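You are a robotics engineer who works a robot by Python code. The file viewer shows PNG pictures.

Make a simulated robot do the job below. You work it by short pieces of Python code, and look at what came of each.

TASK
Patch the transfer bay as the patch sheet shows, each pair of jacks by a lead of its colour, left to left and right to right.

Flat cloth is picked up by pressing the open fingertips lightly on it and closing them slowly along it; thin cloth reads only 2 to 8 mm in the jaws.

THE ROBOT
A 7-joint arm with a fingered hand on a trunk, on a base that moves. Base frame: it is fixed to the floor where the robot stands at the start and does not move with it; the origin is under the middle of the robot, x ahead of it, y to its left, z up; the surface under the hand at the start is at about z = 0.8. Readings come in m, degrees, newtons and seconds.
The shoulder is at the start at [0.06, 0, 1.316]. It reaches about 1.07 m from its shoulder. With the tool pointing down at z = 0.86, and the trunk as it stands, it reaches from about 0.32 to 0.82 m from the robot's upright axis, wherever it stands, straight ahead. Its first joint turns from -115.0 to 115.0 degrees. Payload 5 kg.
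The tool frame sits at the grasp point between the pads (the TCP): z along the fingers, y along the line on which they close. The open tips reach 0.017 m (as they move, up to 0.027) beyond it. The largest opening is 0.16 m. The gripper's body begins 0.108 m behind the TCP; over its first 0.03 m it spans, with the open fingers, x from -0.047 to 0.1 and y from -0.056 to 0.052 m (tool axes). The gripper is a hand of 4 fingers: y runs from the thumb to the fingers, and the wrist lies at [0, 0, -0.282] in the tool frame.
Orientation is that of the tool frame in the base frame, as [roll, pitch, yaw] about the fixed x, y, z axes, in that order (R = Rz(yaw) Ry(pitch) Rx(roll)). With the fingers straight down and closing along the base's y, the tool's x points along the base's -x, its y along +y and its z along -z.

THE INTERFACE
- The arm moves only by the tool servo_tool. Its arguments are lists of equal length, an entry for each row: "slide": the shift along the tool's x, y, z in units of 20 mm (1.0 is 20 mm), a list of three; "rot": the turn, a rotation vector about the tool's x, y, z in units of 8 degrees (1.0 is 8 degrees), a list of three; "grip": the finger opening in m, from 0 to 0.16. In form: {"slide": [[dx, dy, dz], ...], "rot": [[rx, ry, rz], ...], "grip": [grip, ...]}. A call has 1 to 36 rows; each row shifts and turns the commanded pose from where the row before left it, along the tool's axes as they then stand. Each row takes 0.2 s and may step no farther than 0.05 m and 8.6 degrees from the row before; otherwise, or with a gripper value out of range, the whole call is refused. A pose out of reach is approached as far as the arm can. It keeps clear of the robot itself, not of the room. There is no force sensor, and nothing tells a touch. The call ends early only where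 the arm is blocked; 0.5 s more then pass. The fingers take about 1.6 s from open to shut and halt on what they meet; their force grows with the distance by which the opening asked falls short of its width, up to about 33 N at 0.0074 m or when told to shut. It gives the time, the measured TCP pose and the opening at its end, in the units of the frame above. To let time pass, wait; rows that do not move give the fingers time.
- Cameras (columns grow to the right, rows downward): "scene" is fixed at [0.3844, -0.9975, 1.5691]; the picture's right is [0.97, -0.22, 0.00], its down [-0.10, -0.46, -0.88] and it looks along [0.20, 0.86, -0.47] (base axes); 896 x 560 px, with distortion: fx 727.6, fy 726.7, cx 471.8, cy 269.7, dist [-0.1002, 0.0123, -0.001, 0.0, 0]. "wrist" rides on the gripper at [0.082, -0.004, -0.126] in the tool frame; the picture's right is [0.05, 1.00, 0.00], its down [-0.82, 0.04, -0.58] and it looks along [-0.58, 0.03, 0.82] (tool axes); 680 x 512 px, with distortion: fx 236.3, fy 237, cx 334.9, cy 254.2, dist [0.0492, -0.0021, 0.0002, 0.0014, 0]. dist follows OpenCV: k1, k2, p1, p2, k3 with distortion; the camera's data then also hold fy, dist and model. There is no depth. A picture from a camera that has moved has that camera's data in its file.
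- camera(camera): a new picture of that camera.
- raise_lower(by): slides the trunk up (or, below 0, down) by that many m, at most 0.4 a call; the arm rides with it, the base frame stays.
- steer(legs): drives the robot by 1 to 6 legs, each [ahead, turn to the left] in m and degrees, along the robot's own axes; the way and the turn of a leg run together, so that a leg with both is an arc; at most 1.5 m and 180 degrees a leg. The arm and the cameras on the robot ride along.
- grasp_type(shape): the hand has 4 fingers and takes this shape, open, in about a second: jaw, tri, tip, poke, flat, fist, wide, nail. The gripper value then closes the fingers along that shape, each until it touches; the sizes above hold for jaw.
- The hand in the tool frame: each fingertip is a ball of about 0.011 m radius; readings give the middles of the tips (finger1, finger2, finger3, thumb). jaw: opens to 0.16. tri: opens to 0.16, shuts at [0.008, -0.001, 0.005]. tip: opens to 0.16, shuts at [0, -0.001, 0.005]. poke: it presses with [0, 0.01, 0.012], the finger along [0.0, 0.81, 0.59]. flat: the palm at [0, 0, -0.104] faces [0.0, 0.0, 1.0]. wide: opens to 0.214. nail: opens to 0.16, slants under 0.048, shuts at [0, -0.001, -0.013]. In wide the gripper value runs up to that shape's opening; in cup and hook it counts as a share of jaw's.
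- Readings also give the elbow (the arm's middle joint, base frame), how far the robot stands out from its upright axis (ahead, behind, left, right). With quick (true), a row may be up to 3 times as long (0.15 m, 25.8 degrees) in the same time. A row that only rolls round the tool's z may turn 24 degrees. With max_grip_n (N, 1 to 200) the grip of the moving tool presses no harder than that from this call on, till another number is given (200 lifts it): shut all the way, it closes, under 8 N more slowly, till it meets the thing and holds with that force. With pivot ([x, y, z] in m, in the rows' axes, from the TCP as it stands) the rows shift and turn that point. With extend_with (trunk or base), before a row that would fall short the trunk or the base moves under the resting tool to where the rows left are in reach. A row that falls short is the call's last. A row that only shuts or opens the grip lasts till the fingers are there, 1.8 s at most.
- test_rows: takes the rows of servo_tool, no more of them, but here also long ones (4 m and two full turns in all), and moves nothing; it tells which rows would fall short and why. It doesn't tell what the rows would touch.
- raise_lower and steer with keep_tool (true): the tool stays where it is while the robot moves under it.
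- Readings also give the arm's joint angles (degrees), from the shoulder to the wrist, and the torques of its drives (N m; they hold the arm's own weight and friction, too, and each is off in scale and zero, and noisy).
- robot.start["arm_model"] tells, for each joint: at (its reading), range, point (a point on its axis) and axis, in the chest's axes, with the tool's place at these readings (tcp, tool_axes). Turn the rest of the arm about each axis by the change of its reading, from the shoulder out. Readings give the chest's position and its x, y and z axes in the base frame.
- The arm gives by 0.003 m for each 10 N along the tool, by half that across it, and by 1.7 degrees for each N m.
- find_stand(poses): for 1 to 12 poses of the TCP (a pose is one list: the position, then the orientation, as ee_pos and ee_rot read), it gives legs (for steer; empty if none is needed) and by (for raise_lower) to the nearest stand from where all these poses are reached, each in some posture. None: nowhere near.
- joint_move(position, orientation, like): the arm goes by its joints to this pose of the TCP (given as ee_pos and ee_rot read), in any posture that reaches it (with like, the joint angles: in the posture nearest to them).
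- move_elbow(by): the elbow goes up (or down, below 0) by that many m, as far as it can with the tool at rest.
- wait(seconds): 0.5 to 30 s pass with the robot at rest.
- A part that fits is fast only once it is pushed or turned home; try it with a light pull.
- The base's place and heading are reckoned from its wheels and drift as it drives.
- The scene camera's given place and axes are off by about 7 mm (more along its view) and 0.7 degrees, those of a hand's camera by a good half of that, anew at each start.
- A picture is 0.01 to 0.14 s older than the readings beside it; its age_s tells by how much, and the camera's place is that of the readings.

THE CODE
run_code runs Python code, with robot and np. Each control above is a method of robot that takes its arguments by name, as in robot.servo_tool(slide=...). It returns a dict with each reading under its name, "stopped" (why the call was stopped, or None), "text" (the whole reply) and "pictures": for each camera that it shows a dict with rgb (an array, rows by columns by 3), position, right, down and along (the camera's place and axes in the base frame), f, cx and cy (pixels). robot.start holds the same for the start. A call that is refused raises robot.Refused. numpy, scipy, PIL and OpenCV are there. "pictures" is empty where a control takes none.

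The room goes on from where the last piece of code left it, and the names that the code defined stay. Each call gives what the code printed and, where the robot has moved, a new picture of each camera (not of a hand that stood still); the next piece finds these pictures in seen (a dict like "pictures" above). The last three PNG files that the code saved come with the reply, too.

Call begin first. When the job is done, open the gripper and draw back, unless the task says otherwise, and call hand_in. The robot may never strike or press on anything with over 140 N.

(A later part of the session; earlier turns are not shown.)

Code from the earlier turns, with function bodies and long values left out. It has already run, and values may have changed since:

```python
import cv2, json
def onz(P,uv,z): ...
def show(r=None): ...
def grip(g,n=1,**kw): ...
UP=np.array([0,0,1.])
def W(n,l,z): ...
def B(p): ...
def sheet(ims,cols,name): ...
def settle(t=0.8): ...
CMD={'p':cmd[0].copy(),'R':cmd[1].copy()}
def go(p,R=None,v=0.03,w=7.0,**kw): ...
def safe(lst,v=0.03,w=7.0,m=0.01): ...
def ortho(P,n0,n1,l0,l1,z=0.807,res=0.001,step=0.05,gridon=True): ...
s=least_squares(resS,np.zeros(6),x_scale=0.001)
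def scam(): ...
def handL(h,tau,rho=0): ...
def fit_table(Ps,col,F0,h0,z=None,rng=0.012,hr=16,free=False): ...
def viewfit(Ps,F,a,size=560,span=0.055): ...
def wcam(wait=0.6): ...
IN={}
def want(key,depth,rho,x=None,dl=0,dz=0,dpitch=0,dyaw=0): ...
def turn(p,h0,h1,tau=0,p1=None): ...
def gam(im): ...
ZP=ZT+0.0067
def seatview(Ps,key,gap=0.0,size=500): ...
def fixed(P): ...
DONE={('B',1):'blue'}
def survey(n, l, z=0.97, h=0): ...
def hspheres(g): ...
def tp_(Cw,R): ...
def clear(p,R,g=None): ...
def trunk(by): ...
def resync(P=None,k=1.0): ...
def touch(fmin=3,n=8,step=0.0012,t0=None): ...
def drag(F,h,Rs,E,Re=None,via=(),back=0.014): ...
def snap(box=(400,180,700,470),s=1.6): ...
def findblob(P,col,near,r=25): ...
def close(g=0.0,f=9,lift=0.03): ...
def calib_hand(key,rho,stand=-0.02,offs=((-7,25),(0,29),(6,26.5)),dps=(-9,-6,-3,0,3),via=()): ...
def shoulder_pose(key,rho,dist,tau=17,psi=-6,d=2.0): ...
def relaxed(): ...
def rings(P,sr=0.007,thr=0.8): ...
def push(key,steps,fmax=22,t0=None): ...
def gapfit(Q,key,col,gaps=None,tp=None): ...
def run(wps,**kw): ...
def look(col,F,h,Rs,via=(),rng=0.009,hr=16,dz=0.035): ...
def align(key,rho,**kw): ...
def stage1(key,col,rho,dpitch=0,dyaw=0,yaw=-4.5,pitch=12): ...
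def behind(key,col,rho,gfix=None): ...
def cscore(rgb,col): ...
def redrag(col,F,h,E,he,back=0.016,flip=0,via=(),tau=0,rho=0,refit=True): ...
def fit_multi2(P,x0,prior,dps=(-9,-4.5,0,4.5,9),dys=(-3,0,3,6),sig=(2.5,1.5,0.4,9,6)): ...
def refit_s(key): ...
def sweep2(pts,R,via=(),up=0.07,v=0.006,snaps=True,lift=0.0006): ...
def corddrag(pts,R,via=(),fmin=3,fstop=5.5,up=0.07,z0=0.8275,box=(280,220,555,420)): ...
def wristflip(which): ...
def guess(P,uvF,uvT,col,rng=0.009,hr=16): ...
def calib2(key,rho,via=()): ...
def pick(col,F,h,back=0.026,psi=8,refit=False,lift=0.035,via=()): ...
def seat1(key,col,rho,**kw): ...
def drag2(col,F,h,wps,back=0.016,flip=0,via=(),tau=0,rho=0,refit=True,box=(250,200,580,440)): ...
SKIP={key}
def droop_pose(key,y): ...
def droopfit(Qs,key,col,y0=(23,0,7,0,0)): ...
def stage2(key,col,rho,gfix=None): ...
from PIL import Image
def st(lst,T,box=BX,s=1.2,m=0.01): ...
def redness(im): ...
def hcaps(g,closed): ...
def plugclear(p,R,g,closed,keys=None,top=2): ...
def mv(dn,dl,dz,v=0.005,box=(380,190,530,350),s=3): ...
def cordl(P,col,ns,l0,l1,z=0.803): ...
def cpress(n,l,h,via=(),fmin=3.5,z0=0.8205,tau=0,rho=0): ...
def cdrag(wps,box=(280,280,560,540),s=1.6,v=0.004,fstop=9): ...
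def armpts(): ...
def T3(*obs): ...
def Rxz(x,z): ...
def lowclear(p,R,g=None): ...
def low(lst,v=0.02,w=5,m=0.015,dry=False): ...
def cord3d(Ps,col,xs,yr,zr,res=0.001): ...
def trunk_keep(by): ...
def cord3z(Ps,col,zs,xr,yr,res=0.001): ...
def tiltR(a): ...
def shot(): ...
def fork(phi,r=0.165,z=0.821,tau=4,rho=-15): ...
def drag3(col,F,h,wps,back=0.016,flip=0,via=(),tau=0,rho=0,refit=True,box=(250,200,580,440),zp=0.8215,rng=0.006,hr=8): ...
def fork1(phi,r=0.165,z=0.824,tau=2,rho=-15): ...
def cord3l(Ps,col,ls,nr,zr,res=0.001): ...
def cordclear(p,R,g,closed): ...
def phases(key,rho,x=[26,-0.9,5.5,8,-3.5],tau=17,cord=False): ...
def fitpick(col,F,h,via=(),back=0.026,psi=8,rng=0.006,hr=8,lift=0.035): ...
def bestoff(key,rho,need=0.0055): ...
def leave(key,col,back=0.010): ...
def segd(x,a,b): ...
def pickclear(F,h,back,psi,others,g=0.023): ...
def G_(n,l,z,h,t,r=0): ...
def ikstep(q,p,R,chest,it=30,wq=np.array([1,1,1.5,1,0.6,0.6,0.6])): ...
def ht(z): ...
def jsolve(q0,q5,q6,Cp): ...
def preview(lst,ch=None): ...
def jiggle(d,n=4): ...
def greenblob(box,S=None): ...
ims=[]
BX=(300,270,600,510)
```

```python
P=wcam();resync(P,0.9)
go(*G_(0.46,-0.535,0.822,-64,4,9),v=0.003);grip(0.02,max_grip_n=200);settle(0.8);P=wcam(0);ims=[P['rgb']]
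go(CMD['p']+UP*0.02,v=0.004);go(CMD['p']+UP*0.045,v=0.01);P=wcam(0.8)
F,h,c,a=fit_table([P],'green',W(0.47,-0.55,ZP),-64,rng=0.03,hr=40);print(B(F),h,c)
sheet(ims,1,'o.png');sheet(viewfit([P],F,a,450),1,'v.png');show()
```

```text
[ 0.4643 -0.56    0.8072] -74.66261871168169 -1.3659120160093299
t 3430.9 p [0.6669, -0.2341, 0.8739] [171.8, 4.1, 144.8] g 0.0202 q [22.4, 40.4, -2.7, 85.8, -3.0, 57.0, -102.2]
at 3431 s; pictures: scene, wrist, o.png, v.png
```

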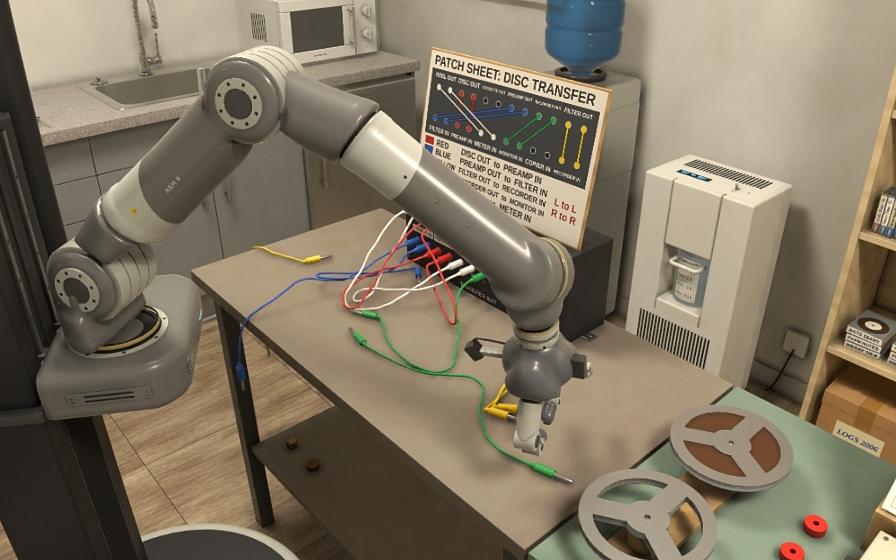

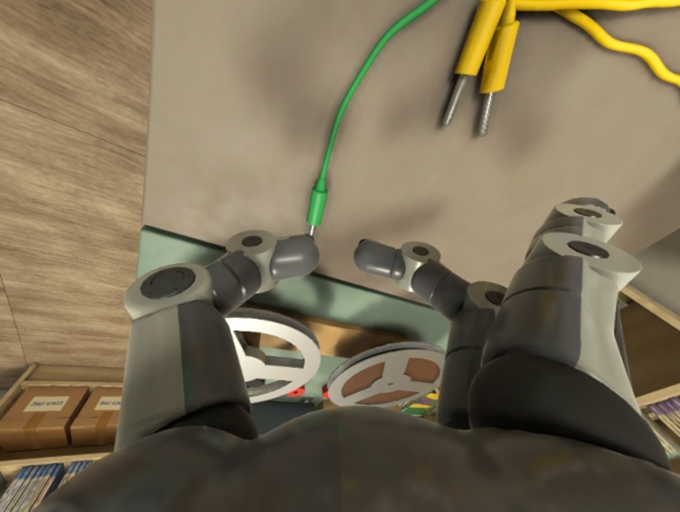

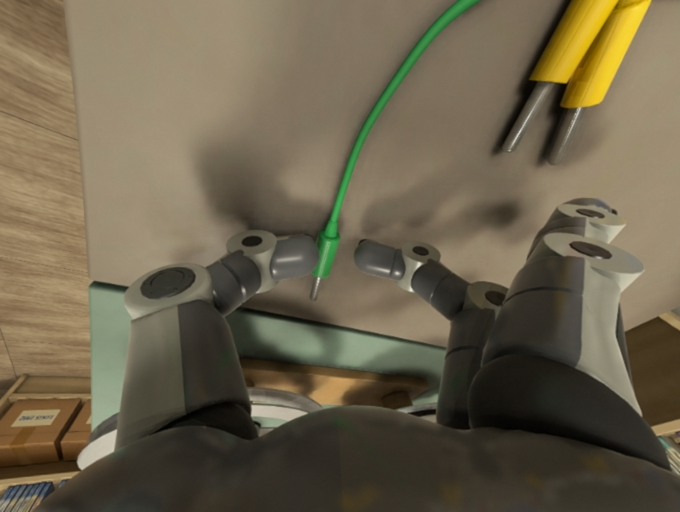

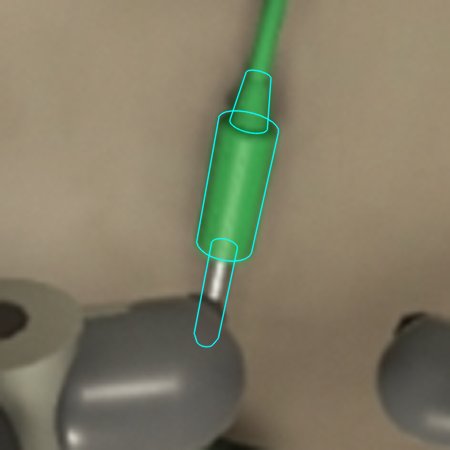

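```python
FR,hR=F,h
trunk(0.22);wristflip('neg')
safe(turn(W(0.46,-0.15,1.05),0,100,0,W(0.44,-0.05,0.96)),v=0.025);P=wcam(0.6);resync(P);P=wcam()
Image.fromarray(gam(ortho(P,0.32,0.66,-0.32,0.15,res=0.0004))).save('o.png');show()
```

```text
trunk [-0.911, 0.079] off [-0.9788  0.3088 -0.8744] [-0.9039  0.7536 -1.1478] [-0.7565  0.3489 -0.2856]
t 3445.5 p [0.4977, 0.0761, 1.0781] [179.9, 0.0, -150.0] g 0.0202 q [-40.7, 24.6, -35.3, 121.9, -145.6, -46.3, 62.6]
t 3450.4 p [0.4055, 0.1743, 0.9615] [180.0, 0.0, -50.2] g 0.0202 q [-43.9, 33.7, -18.6, 131.4, -141.9, -22.3, -36.8]
at 3450 s; pictures: scene, wrist, o.png
```

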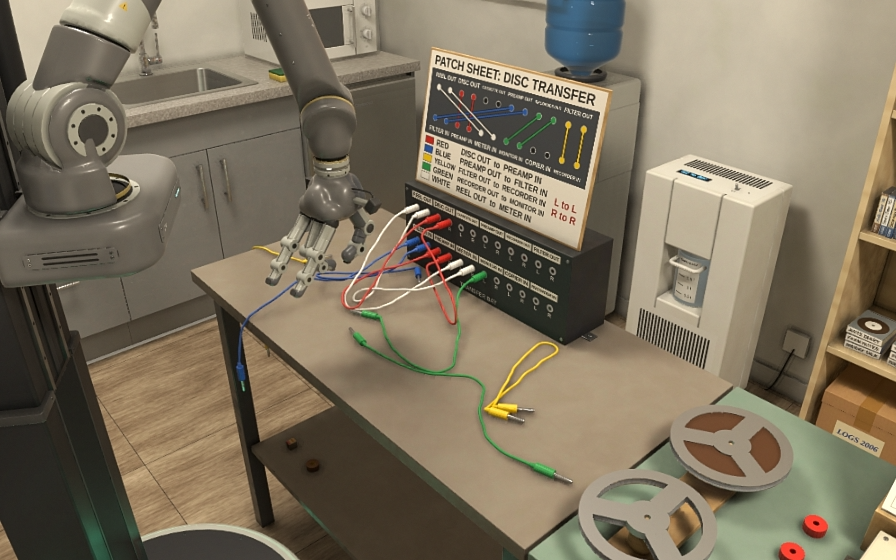

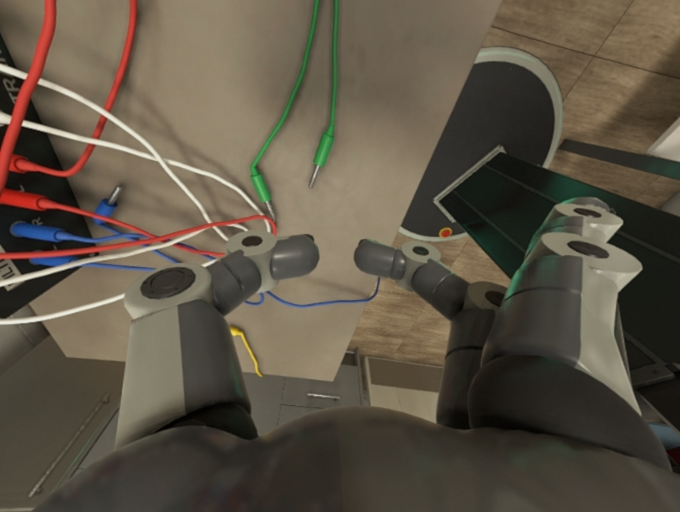

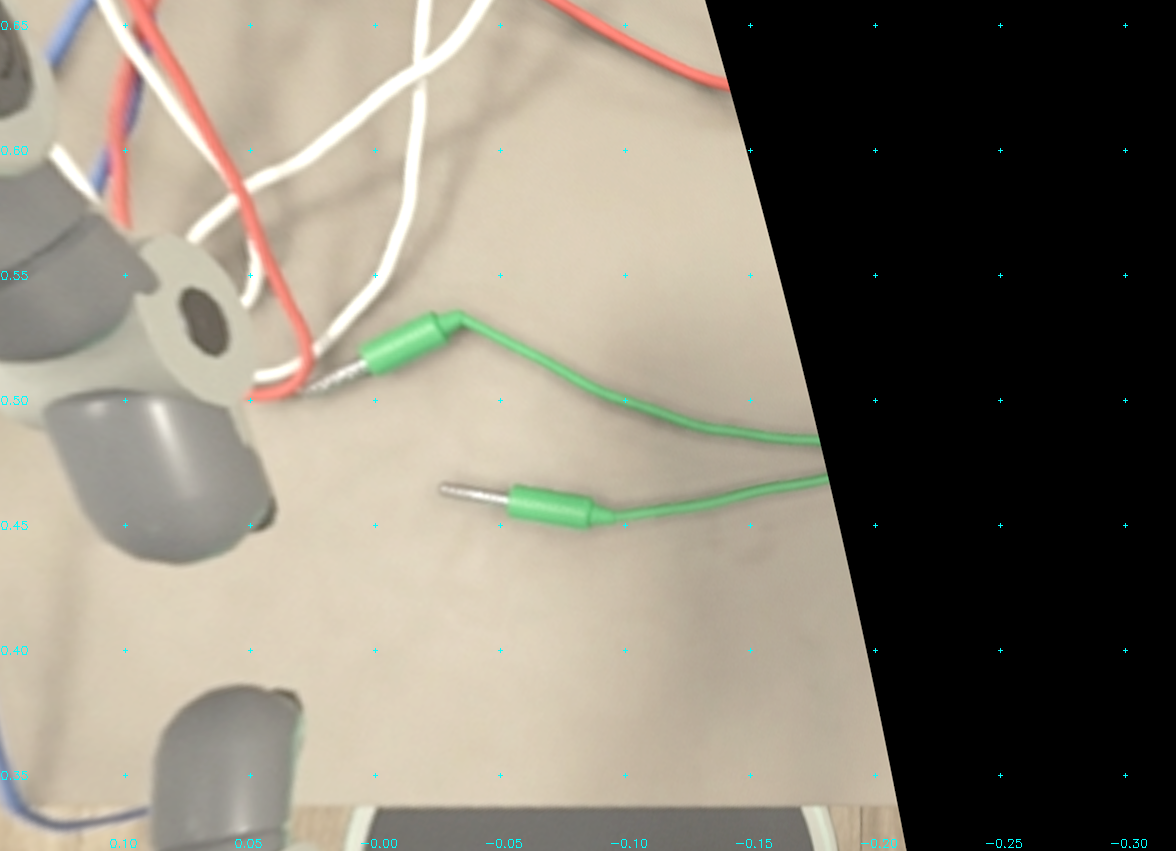

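```python
F,h,c,a=fit_table([P],'green',W(0.460,-0.054,ZP),80,rng=0.006,hr=8);print(B(F),h,c)
safe([(W(0.42,-0.10,0.97),handL(85,0))])
F,h=drag3('green',F,h,[(0.425,-0.072,78)],box=(290,260,500,412));show()
```

```text
[ 0.4595 -0.0554  0.8072] 81.00465045444673 -1.7265467832169126
look [ 0.4606 -0.0558  0.8072] 80.7 -1.41
press [1.6 0.8 2.6] 0.8218 0.0025
after [ 0.425  -0.0557  0.8072] 94.6 -1.42
t 3472.2 p [0.4033, 0.1495, 0.8823] [-180.0, -0.1, -72.3] g 0.0042 q [-32.3, 44.7, -8.9, 130.5, -127.0, -9.2, -39.9]
at 3472 s; pictures: scene, wrist, o.png, v.png
```

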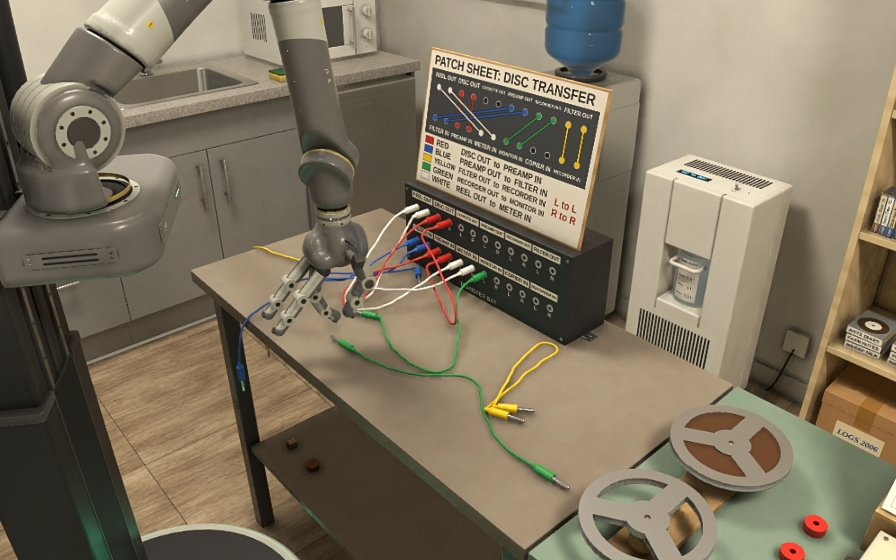

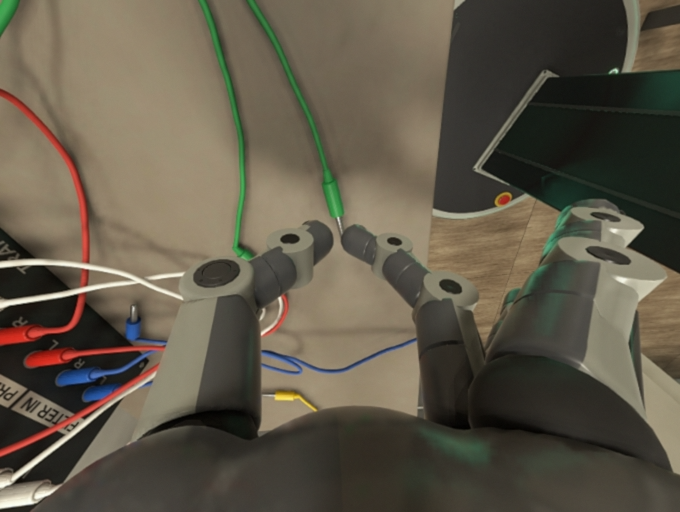

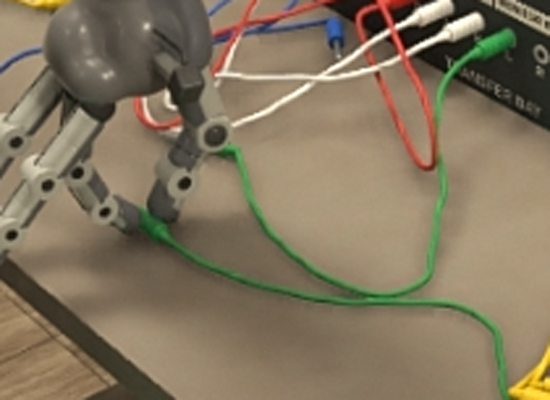

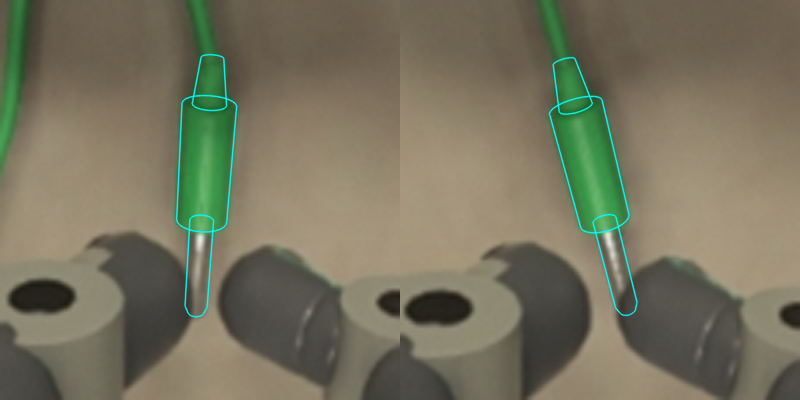

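```python
key=('B',8);rho=32;SKIP.clear();SKIP.add(key);col='green'
go(CMD['p']+UP*0.03)
v=fitpick('green',F,h);sheet(v,3,'v.png')
car=[G_(0.45,-0.085,0.885,88,8,5),G_(0.52,-0.11,0.92,55,6,15),G_(0.60,-0.15,0.925,20,7,26),G_(0.648,-0.165,0.905,5,8,31)]
preview(car+[want(key,0.012,rho,x=[26,-0.9,5.5,8,-3.5]),shoulder_pose(key,rho,0.041)]);show()
```

```text
fit [ 0.4244 -0.0555  0.8072] 94.9 -1.37
fit [ 0.4244 -0.0555  0.8072] 94.9 0 shift [0. 0. 0.] off [ 2.9126  0.5833 -0.5324] [-16.5, 54.9, -0.2, 121.2, -136.2, -15.1, -62.0]
  z 0.8138 cmd 0.8145 f [-0.1  0.1 -0.1]
  z 0.8129 cmd 0.8133 f [0.2 0.1 1.5]
  z 0.8123 cmd 0.8121 f [-0.2  0.1  2.7]
  z 0.8124 cmd 0.8109 f [-0.1  0.2  4.7]
pinch-aim [-1.9 -1.9 -1.1]
  cands [(46.5, 28.0, 9.1), (46.4, 28.0, 9.1), (46.4, 28.0, 9.1)]
width 0.0095 0.007 x [27.98 -0.29  6.07  9.11 -3.73] {0: (8.0, -0.09), 1: (4.0, -0.39), 2: (12.9, 0.34), 3: (11.0, -0.07), 4: (2.0, 0.01), 5: (5.7, 0.14)}
   [ -22.   49.   -5.  120. -141.  -23.  -35.] elbow [ 0.36 -0.08  1.53] wrist [ 0.47 -0.12  1.15]
   [ -22.   51.  -10.  104. -138.  -48.    9.] elbow [ 0.37 -0.08  1.51] wrist [ 0.56 -0.17  1.18]
   [ -14.   60.  -11.   87. -121.  -65.   37.] elbow [ 0.39 -0.13  1.46] wrist [ 0.61 -0.27  1.17]
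   [ -11.   66.  -10.   78. -112.  -67.   46.] elbow [ 0.4  -0.16  1.42] wrist [ 0.62 -0.3   1.13]
   [ -11.   74.   -9.   67. -109.  -67.   49.] elbow [ 0.41 -0.16  1.37] wrist [ 0.66 -0.3   1.1 ]
   [-10.  72.  -8.  76. -99. -59.  32.] elbow [ 0.41 -0.16  1.39] wrist [ 0.62 -0.3   1.08]
every row is in reach
t 3495.0 p [0.4066, 0.1402, 0.8327] [177.9, 10.0, -47.8] g 0.007 q [-15.4, 53.7, 0.5, 122.3, -139.0, -14.7, -60.0]
at 3495 s; pictures: scene, wrist, v.png
```

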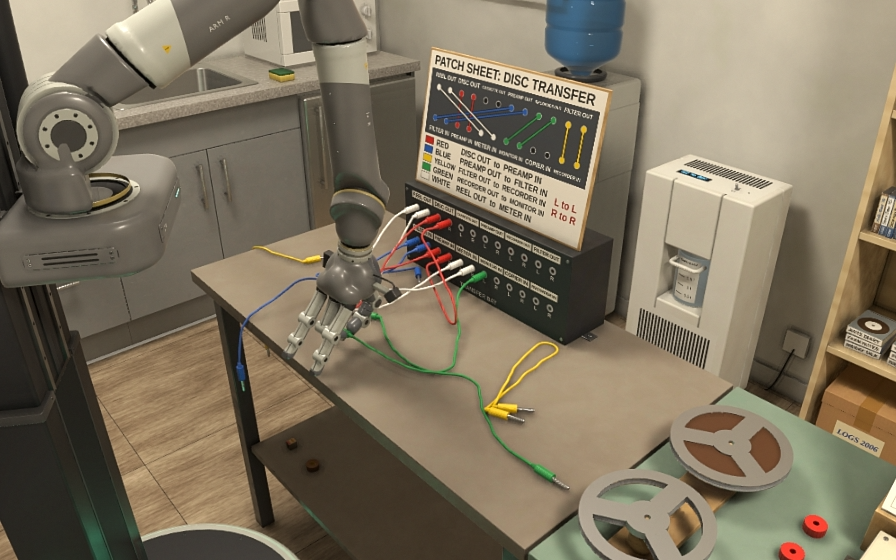

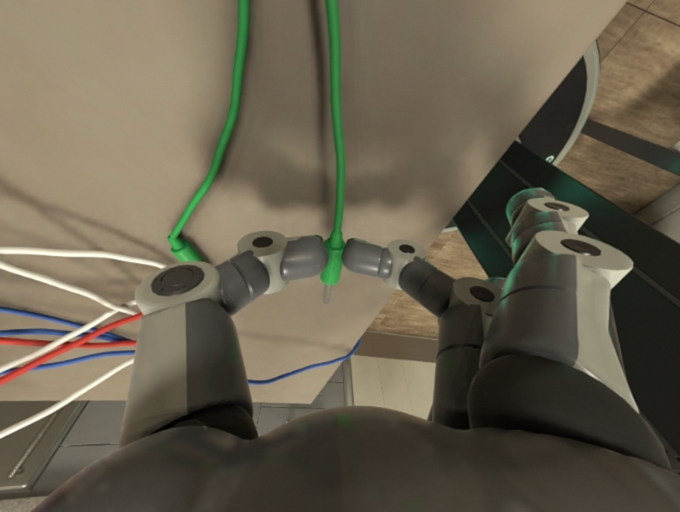

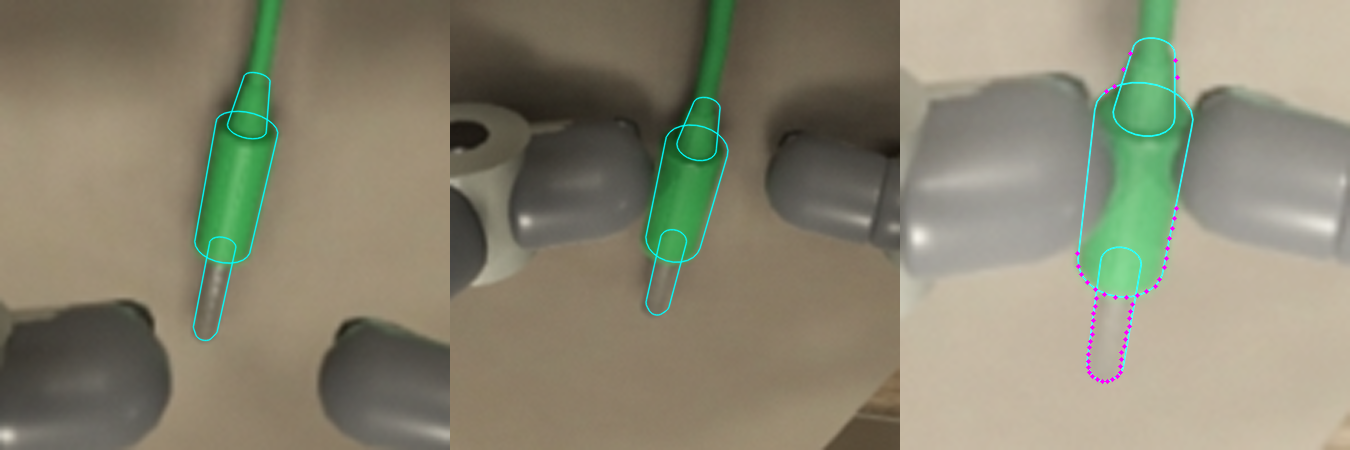

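```python
import inspect
print(BX, s if not hasattr(s,'shape') else s.shape)
show()
```

```text
(300, 270, 600, 510)      message: `ftol` termination condition is satisfied.
     success: True
      status: 2
         fun: [ 4.008e-03  1.440e-01 ... -8.672e-01 -9.620e-02]
           x: [-1.093e-02 -5.814e-03  5.870e-03 -8.201e-03 -1.041e-02
               -1.154e-03]
        cost: 3.7790573836345303
         jac: [[-2.259e+03  3.626e+02 ...  1.397e+03  3.372e+03]
               [ 1.801e+02  8.825e+02 ... -5.720e+02 -8.977e+01]
               ...
               [-0.000e+00 -0.000e+00 ...  8.333e+01 -0.000e+00]
               [-0.000e+00 -0.000e+00 ... -0.000e+00  8.333e+01]]
        grad: [ 2.176e-05 -3.311e-08  1.955e-05  2.733e-05  1.323e-05
                1.307e-05]
  optimality: 2.7333890542990957e-05
 active_mask: [ 0.000e+00  0.000e+00  0.000e+00  0.000e+00  0.000e+00
                0.000e+00]
        nfev: 8
        njev: 8
t 3495.0 p [0.4066, 0.1402, 0.8327] [177.9, 10.0, -47.8] g 0.007 q [-15.4, 53.7, 0.5, 122.3, -139.0, -14.7, -60.0]
at 3495 s; pictures: none, as the robot has not moved
```

```python
key=('B',8); rho=32; col='green'; SKIP={key}
BX=(300,240,660,510);sc=1.6
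car=[G_(0.45,-0.085,0.885,88,8,5),G_(0.52,-0.11,0.92,55,6,15),G_(0.60,-0.15,0.925,20,7,26),G_(0.648,-0.165,0.905,5,8,31)]
ims=[snap(BX,sc)]; st(car[:1],2,BX,sc,m=0.004); st(car[1:2],3,BX,sc,m=0.004); sheet(ims,3,'v.png')
```

```text
w 0.007 [ 0.45  -0.085  0.885]
w 0.007 [ 0.52 -0.11  0.92]
at 3501 s; pictures: scene, wrist, v.png
```

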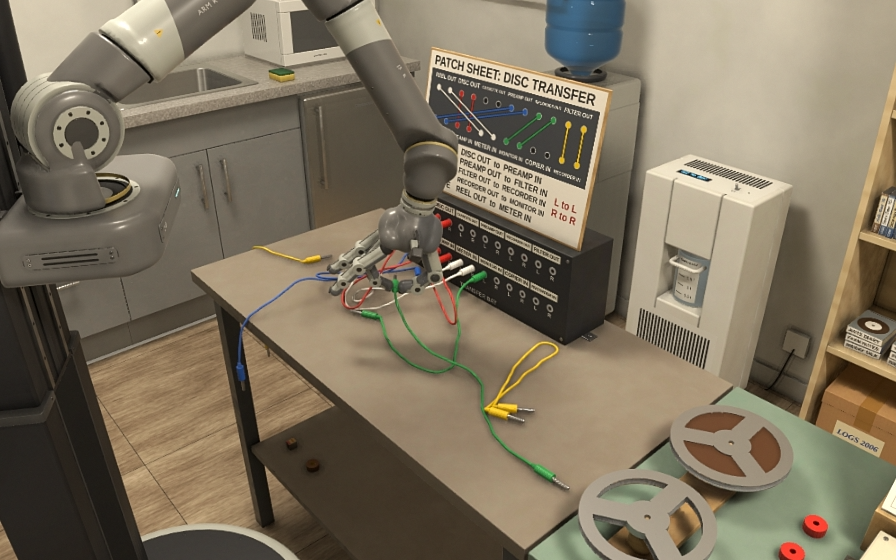

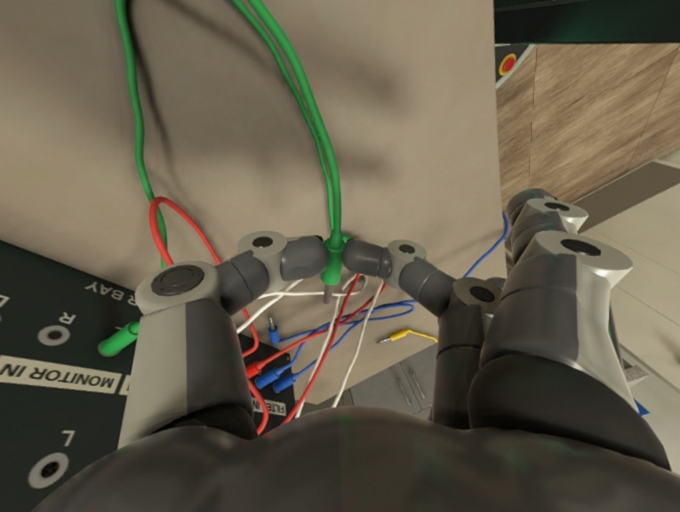

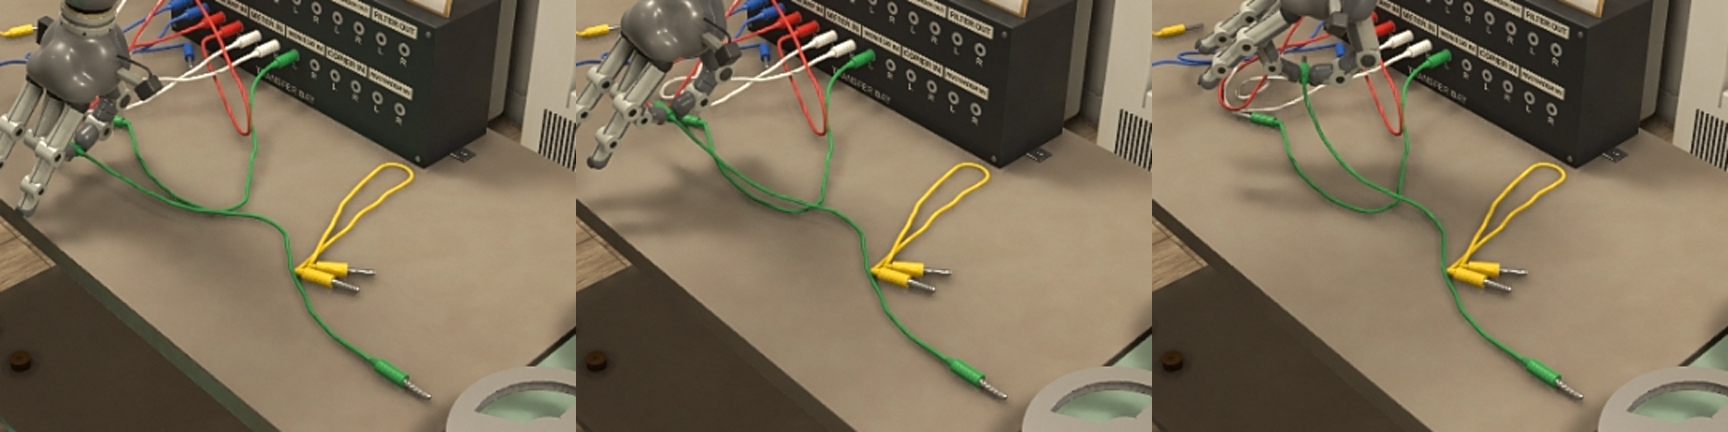

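```python
ims=[]; st(car[2:3],3,BX,sc,m=0.004); st(car[3:],2.5,BX,sc,m=0.004); sheet(ims,2,'o.png')
v=calib2(key,rho); sheet(v,4,'v.png'); print(IN['x'].round(2), IN['agree'])
```

```text
w 0.007 [ 0.6   -0.15   0.925]
w 0.007 [ 0.648 -0.165  0.905]
  cands [(56.7, 26.1, 4.4, -0.0), (56.7, 26.1, 4.4, -0.0), (56.7, 26.1, 4.3, -0.1), (56.6, 26.1, 4.3, -0.0), (56.6, 26.1, 4.4, -0.1), (56.5, 26.1, 4.4, -0.0)]
x [26.07 -0.19  6.07  4.35 -0.04] {0: (8.8, -0.08), 1: (4.0, -0.32), 2: (20.0, 0.14), 3: (11.0, -0.15), 4: (2.0, -0.05), 5: (9.0, 0.02)}
  cands [(57.6, 25.6, 3.4, 0.1), (57.6, 25.4, 3.2, 0.2), (57.5, 25.4, 3.2, 0.2), (57.4, 25.4, 3.2, 0.2), (57.4, 25.4, 3.2, 0.2), (57.4, 25.6, 3.4, 0.1)]
x [25.57 -0.36  5.99  3.41  0.15] {0: (8.8, -0.11), 1: (4.0, -0.15), 2: (20.0, -0.22), 3: (11.0, -0.03), 4: (1.0, -0.58), 5: (9.0, -0.0)}
tip diff 1.1 w 0.005
[25.82 -0.28  6.03  3.88  0.05] True
at 3515 s; pictures: scene, wrist, o.png, v.png
```

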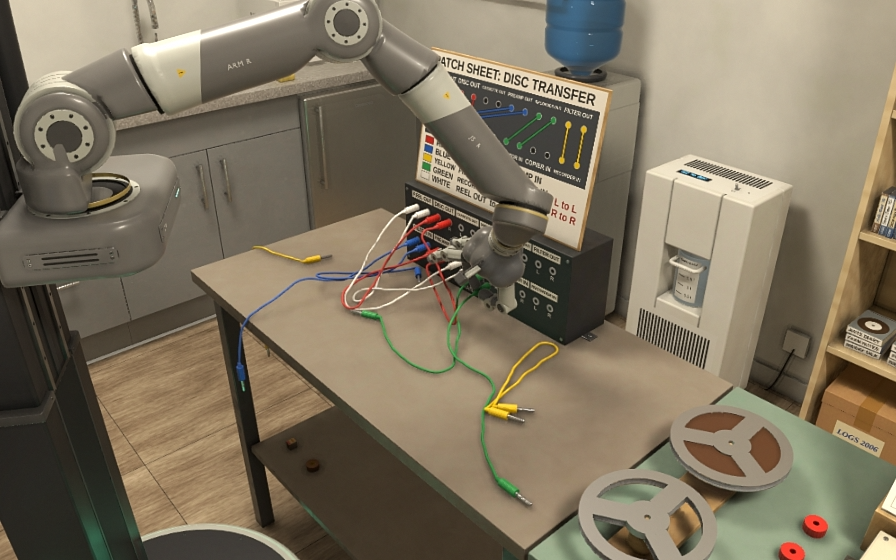

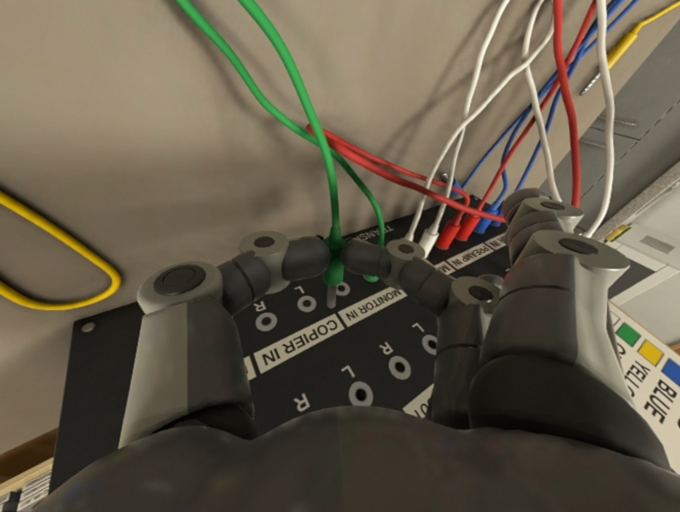

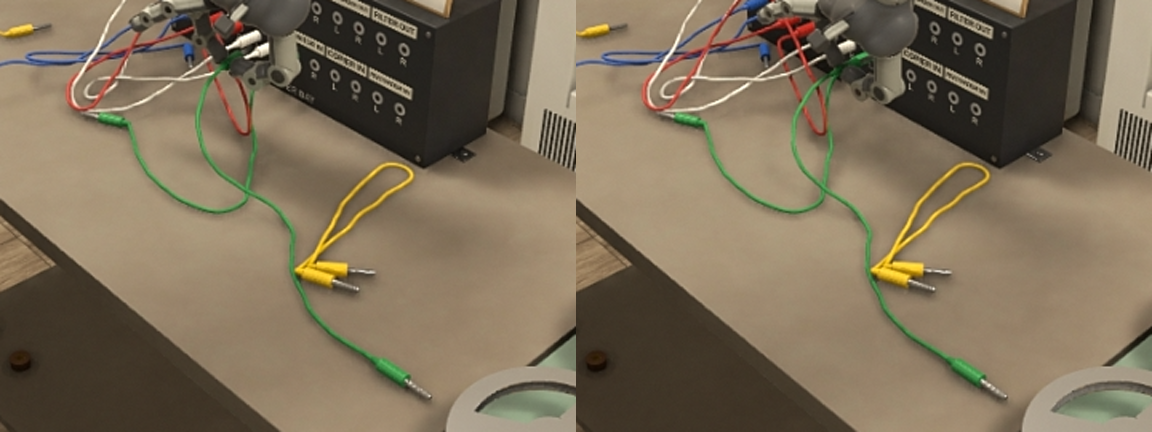

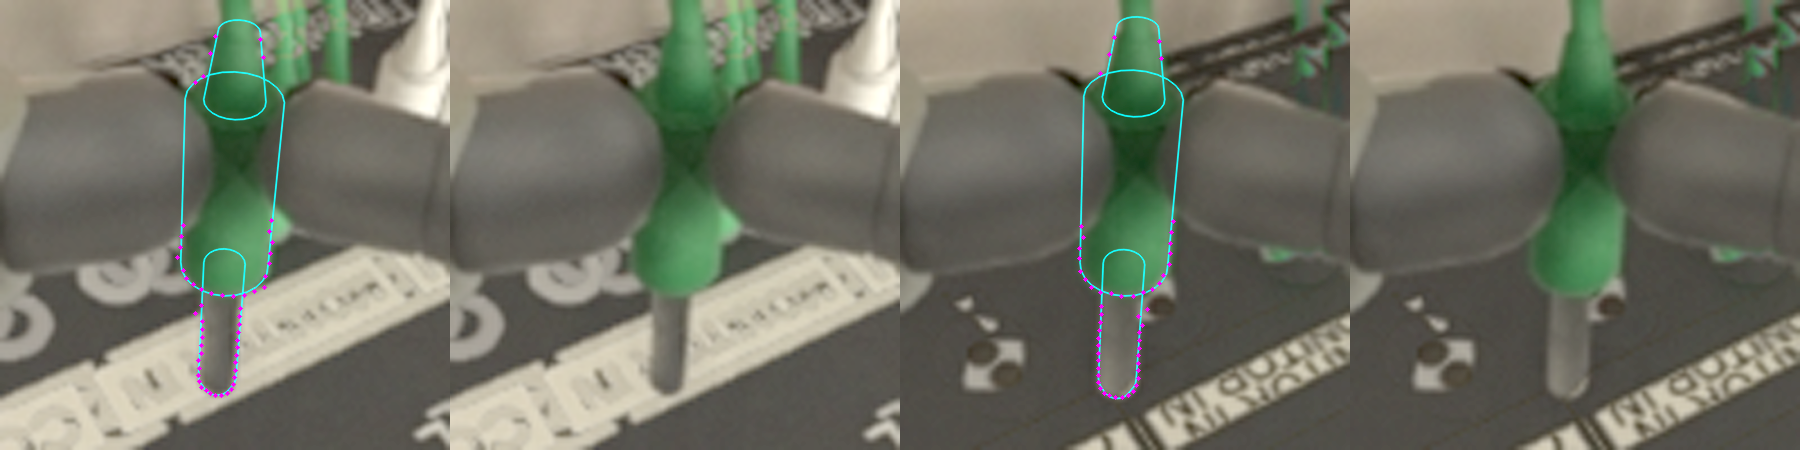

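```python
dp,dy=bestoff(key,rho)
ok,v=seat1(key,col,rho,dpitch=dp,dyaw=dy,yaw=-4.5,pitch=8); print(ok); sheet(v,4,'v.png')
```

```text
offsets (np.float64(0.0), np.float64(0.0), 7.6)
  rings B9 B12  corr [-1.33  1.08  0.15] rms 0.03
  x [25.82 -0.28  6.03  3.88  0.05] tip-hole [-14.01  -1.02  -0.1 ] axis deg [-0.1 -0. ] 
  rings B9 B12  corr [-0.88  0.61 -0.04] rms 0.02
  x [25.82 -0.28  6.03  3.88  0.05] tip-hole [-0.1   0.73  0.77] axis deg [-0.1  0.2] 
  rings B9 B12  corr [-1.19  1.57 -0.22] rms 0.01
  x [25.82 -0.28  6.03  3.88  0.05] tip-hole [-3.37  0.3  -1.11] axis deg [ 0.4 -0.2] 
  rings B9 B12  corr [-0.43  1.18 -0.36] rms 0.01
  x [25.82 -0.28  6.03  3.88  0.05] tip-hole [-3.19 -0.17 -0.32] axis deg [-0.1 -0.3] 
  rings B9 B12  corr [ 0.04  0.48 -0.58] rms 0.02
  x [25.82 -0.28  6.03  3.88  0.05] tip-hole [0.65 0.37 0.22] axis deg [-0.1 -0.2] 
force [-0.3 -0.2  0.4] 0.0052 clear [(12.6, 's3/bay'), (13.4, 'box/bay')]
  rings B9 B12  corr [ 0.26  0.48 -0.61] rms 0.02
  x [25.82 -0.28  6.03  3.88  0.05] tip-hole [4.88 0.45 0.07] axis deg [-0.1 -0.3] 
force [ 0.1 -0.3 -0.3] 0.0053 clear [(8.4, 's3/bay'), (9.1, 'box/bay')]
  rings T8 B9 B12  corr [-0.42  1.88 -0.37] rms 0.05
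  x [26.23 -0.28  6.03  8.   -4.5 ] tip-hole [ 7.52 -0.66  0.47] axis deg [-0.2  0.1] 
  rings T8 B9 B12  corr [-0.15  1.05 -0.25] rms 0.03
  x [26.23 -0.28  6.03  8.   -4.5 ] tip-hole [ 9.22 -1.28  0.1 ] axis deg [-0.2  0.1] 
force [-2.6 -0.2  0.5] 0.0042 clear [(11.4, 's3/bay'), (13.6, 'box/bay')]
  rings T8 B9 B12  corr [-0.49  1.11 -0.46] rms 0.04
  x [26.23 -0.28  6.03  8.   -4.5 ] tip-hole [10.66 -0.86 -0.27] axis deg [-0.2  0. ] 
force [-5.  -0.2  1.2] 0.0042 clear [(10.0, 's3/bay'), (12.1, 'box/bay')]
  rings T8 B9 B12  corr [0.16 0.07 0.08] rms 0.04
  x [26.23 -0.28  6.03  8.   -4.5 ] tip-hole [11.33 -1.09 -0.07] axis deg [-0.1  0.1] 
force [-6.6  0.6  0.1] 0.0042 clear [(9.4, 's3/bay'), (11.4, 'box/bay')]
STOP force
  rings T8 B9 B12  corr [-0.22  0.92 -0.02] rms 0.03
  x [26.23 -0.28  6.03  8.   -4.5 ] tip-hole [14.94 -1.77  1.02] axis deg [-0.3  0.2] 
force [-3.5 -0.1  1.3] 0.0042 clear [(5.7, 's3/bay'), (8.2, 'box/bay')]
  rings T8 B9 B12  corr [-0.22  0.92 -0.02] rms 0.03
gap 17.0
refit [22.1 -0.8  5.9  8.  -2.9] 19.5 depth 10.8
  rings T8 B9 B12  corr [-0.56  0.56 -0.32] rms 0.03
gapfit 17.0
True
at 3545 s; pictures: scene, wrist, v.png
```

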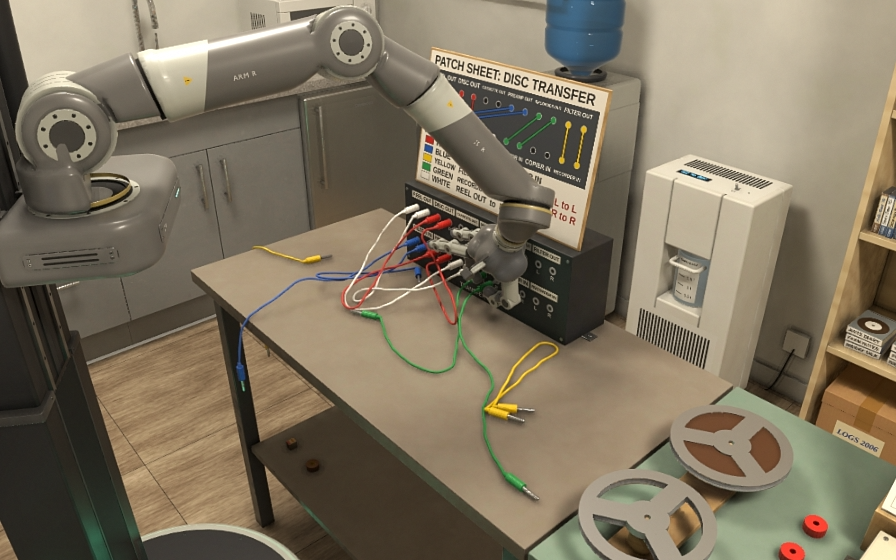

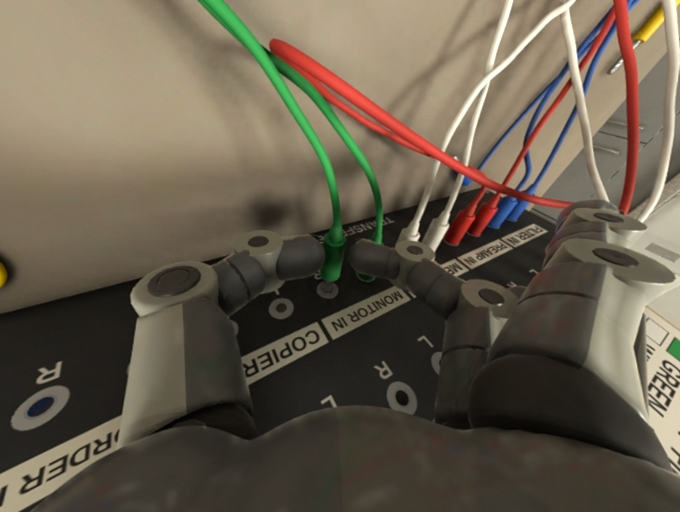

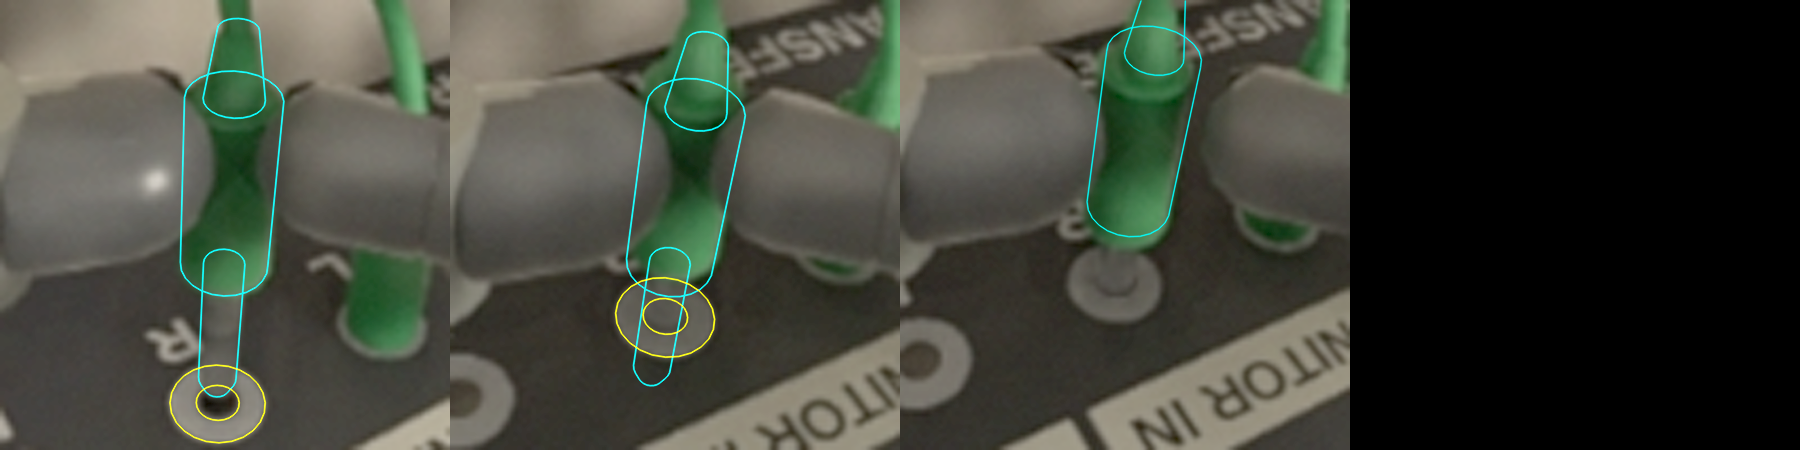

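```python
ok,v=stage2(key,col,rho,gfix=17.0); print(ok, DONE); sheet(v,4,'v.png')
```

```text
rings T8 B9 B12  corr [-0.51  0.67 -0.1 ] rms 0.04
  rings T7 T8 B9 B12  corr [-0.24  0.5  -1.33] rms 0.17
gap 17.0 off [-1.3028  0.386   0.7995]
  rings T8 B9 B12  corr [ 0.03  0.66 -1.13] rms 0.05
pinch [-56.5  -1.4   1.4] 0.0001
  pinch [-54.4  -1.4   1.3] f [-1.4  0.1  0. ] w 0.0001 clr [(20, 's3/bay')] 3
  pinch [-52.5  -1.3   1.4] f [-3.9  0.8 -0.6] w 0.0001 clr [(18, 's3/bay')] 3
  pinch [-51.   -1.3   0.9] f [-7.9  1.5  0. ] w 0.0001 clr [(16, 's3/bay')] 3
  pinch [-49.9  -1.5   0.9] f [-11.5   1.6   0.1] w 0.0001 clr [(15, 's3/bay')] 3
  pinch [-49.1  -1.4   0.2] f [-17.2   2.2   1.4] w 0.0002 clr [(14, 's3/bay')] 3
  pinch [-48.2  -1.7   0.1] f [-19.    3.9   2.5] w 0.0005 clr [(13, 's3/bay')] 3
  pinch [-43.   -1.4   0.2] f [-17.5   3.4   2.4] w 0.0004 clr [(8, 's3/bay')] 3
  pinch [-42.7  -1.5  -0.1] f [-20.5   4.1   4.1] w 0.0006 clr [(8, 's3/bay')] 3
  pinch [-40.9  -1.4  -0.3] f [-21.8   3.8   3.3] w 0.0011 clr [(6, 's3/bay')] 3
  pinch [-39.   -1.8  -0.1] f [-19.4   3.5   1.3] w 0.0007 clr [(4, 's3/bay')] 3
  pinch [-38.9  -1.8  -0.3] f [-22.6   3.6   1.7] w 0.0007 clr [(4, 's3/bay')] 3
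  rings T5 T9 T10 B9  corr [-0.12  0.16 -0.77] rms 0.04
gap wrist 0.5 scene 4.5
True {('B', 1): 'blue', ('B', 2): 'blue', ('B', 3): 'red', ('B', 4): 'red', ('B', 5): 'white', ('B', 6): 'white', ('T', 1): 'white', ('T', 2): 'white', ('T', 3): 'red', ('T', 4): 'red', ('B', 7): 'green', ('B', 8): 'green'}
at 3579 s; pictures: scene, wrist, v.png
```

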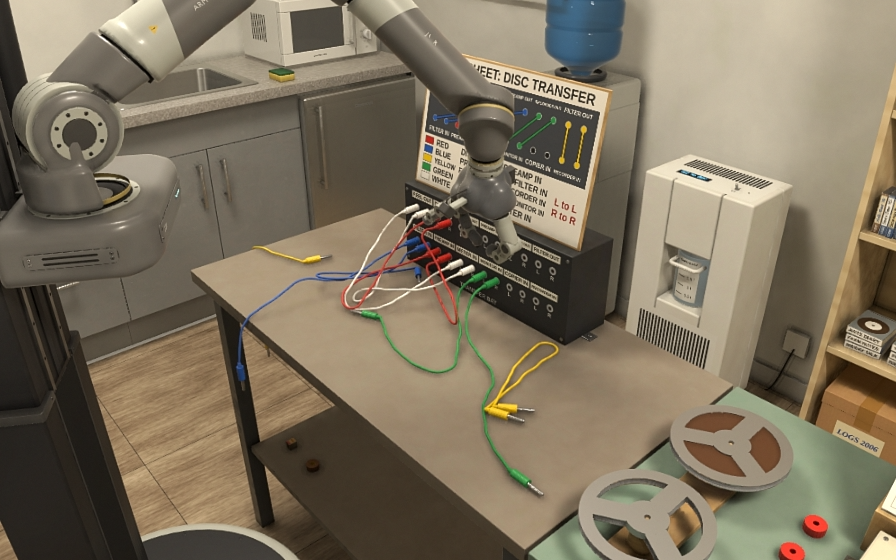

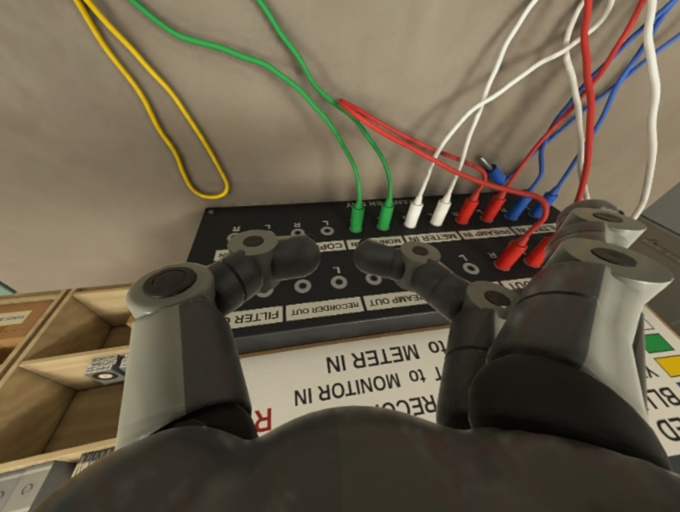

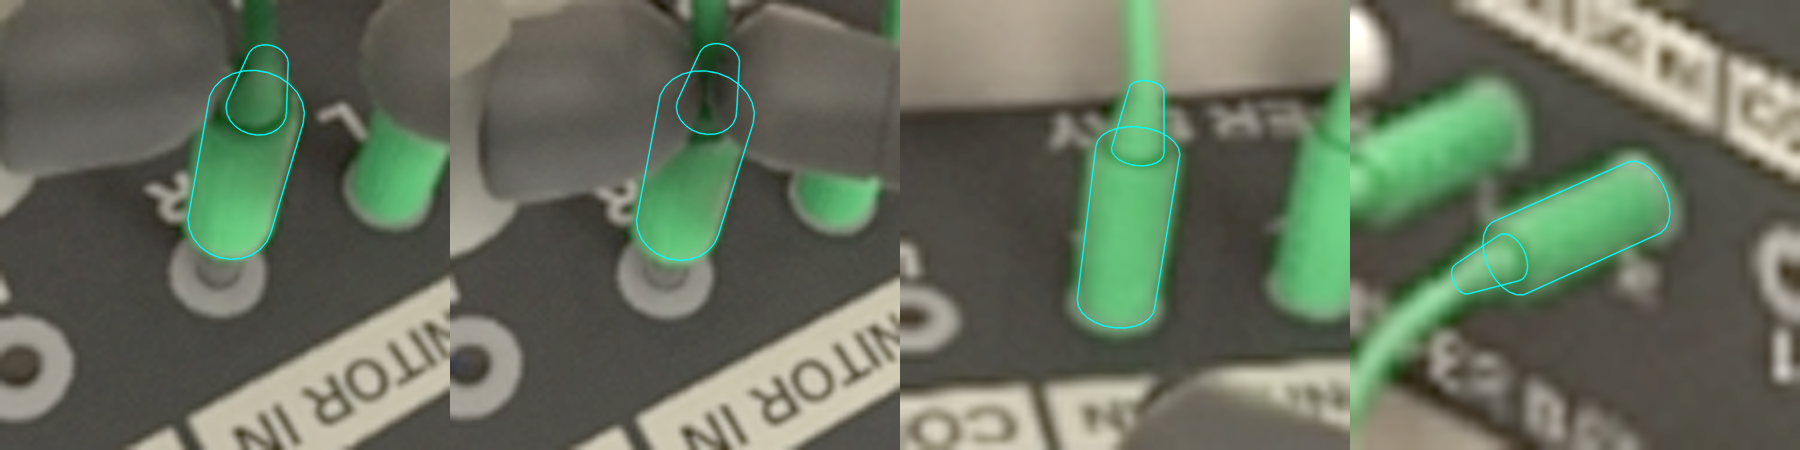

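```python
SKIP=set()
lst=[G_(0.58,-0.15,1.06,5,4,10),G_(0.50,0.10,1.06,30,0),G_(0.52,0.32,1.0,40,0)]
preview(lst)
safe(lst,v=0.03);Pa=wcam(0.6);resync(Pa)
l2=[G_(0.47,0.56,0.98,0,0)];preview(l2);safe(l2,v=0.025);Pb=wcam(0.6);resync(Pb)
sheet([Pa['rgb'],Pb['rgb']],2,'v.png')
Image.fromarray(ortho(Pa,0.30,0.80,0.0,0.50,res=0.0006)).save('o.png')
```

```text
[ -34.   38.  -28.  104. -126.  -56.   53.] elbow [ 0.32 -0.03  1.58] wrist [ 0.57 -0.2   1.32]
   [ -66.   29.  -23.  118. -150.  -42.   71.] elbow [0.24 0.09 1.62] wrist [0.5  0.1  1.33]
   [ -80.   47.  -18.   95. -148.  -48.   85.] elbow [0.26 0.2  1.54] wrist [0.52 0.32 1.27]
every row is in reach
   [ -96.   68.  -25.   56. -133.  -71.  152.] elbow [0.22 0.3  1.41] wrist [0.47 0.56 1.25]
every row is in reach
at 3588 s; pictures: scene, wrist, v.png, o.png
```

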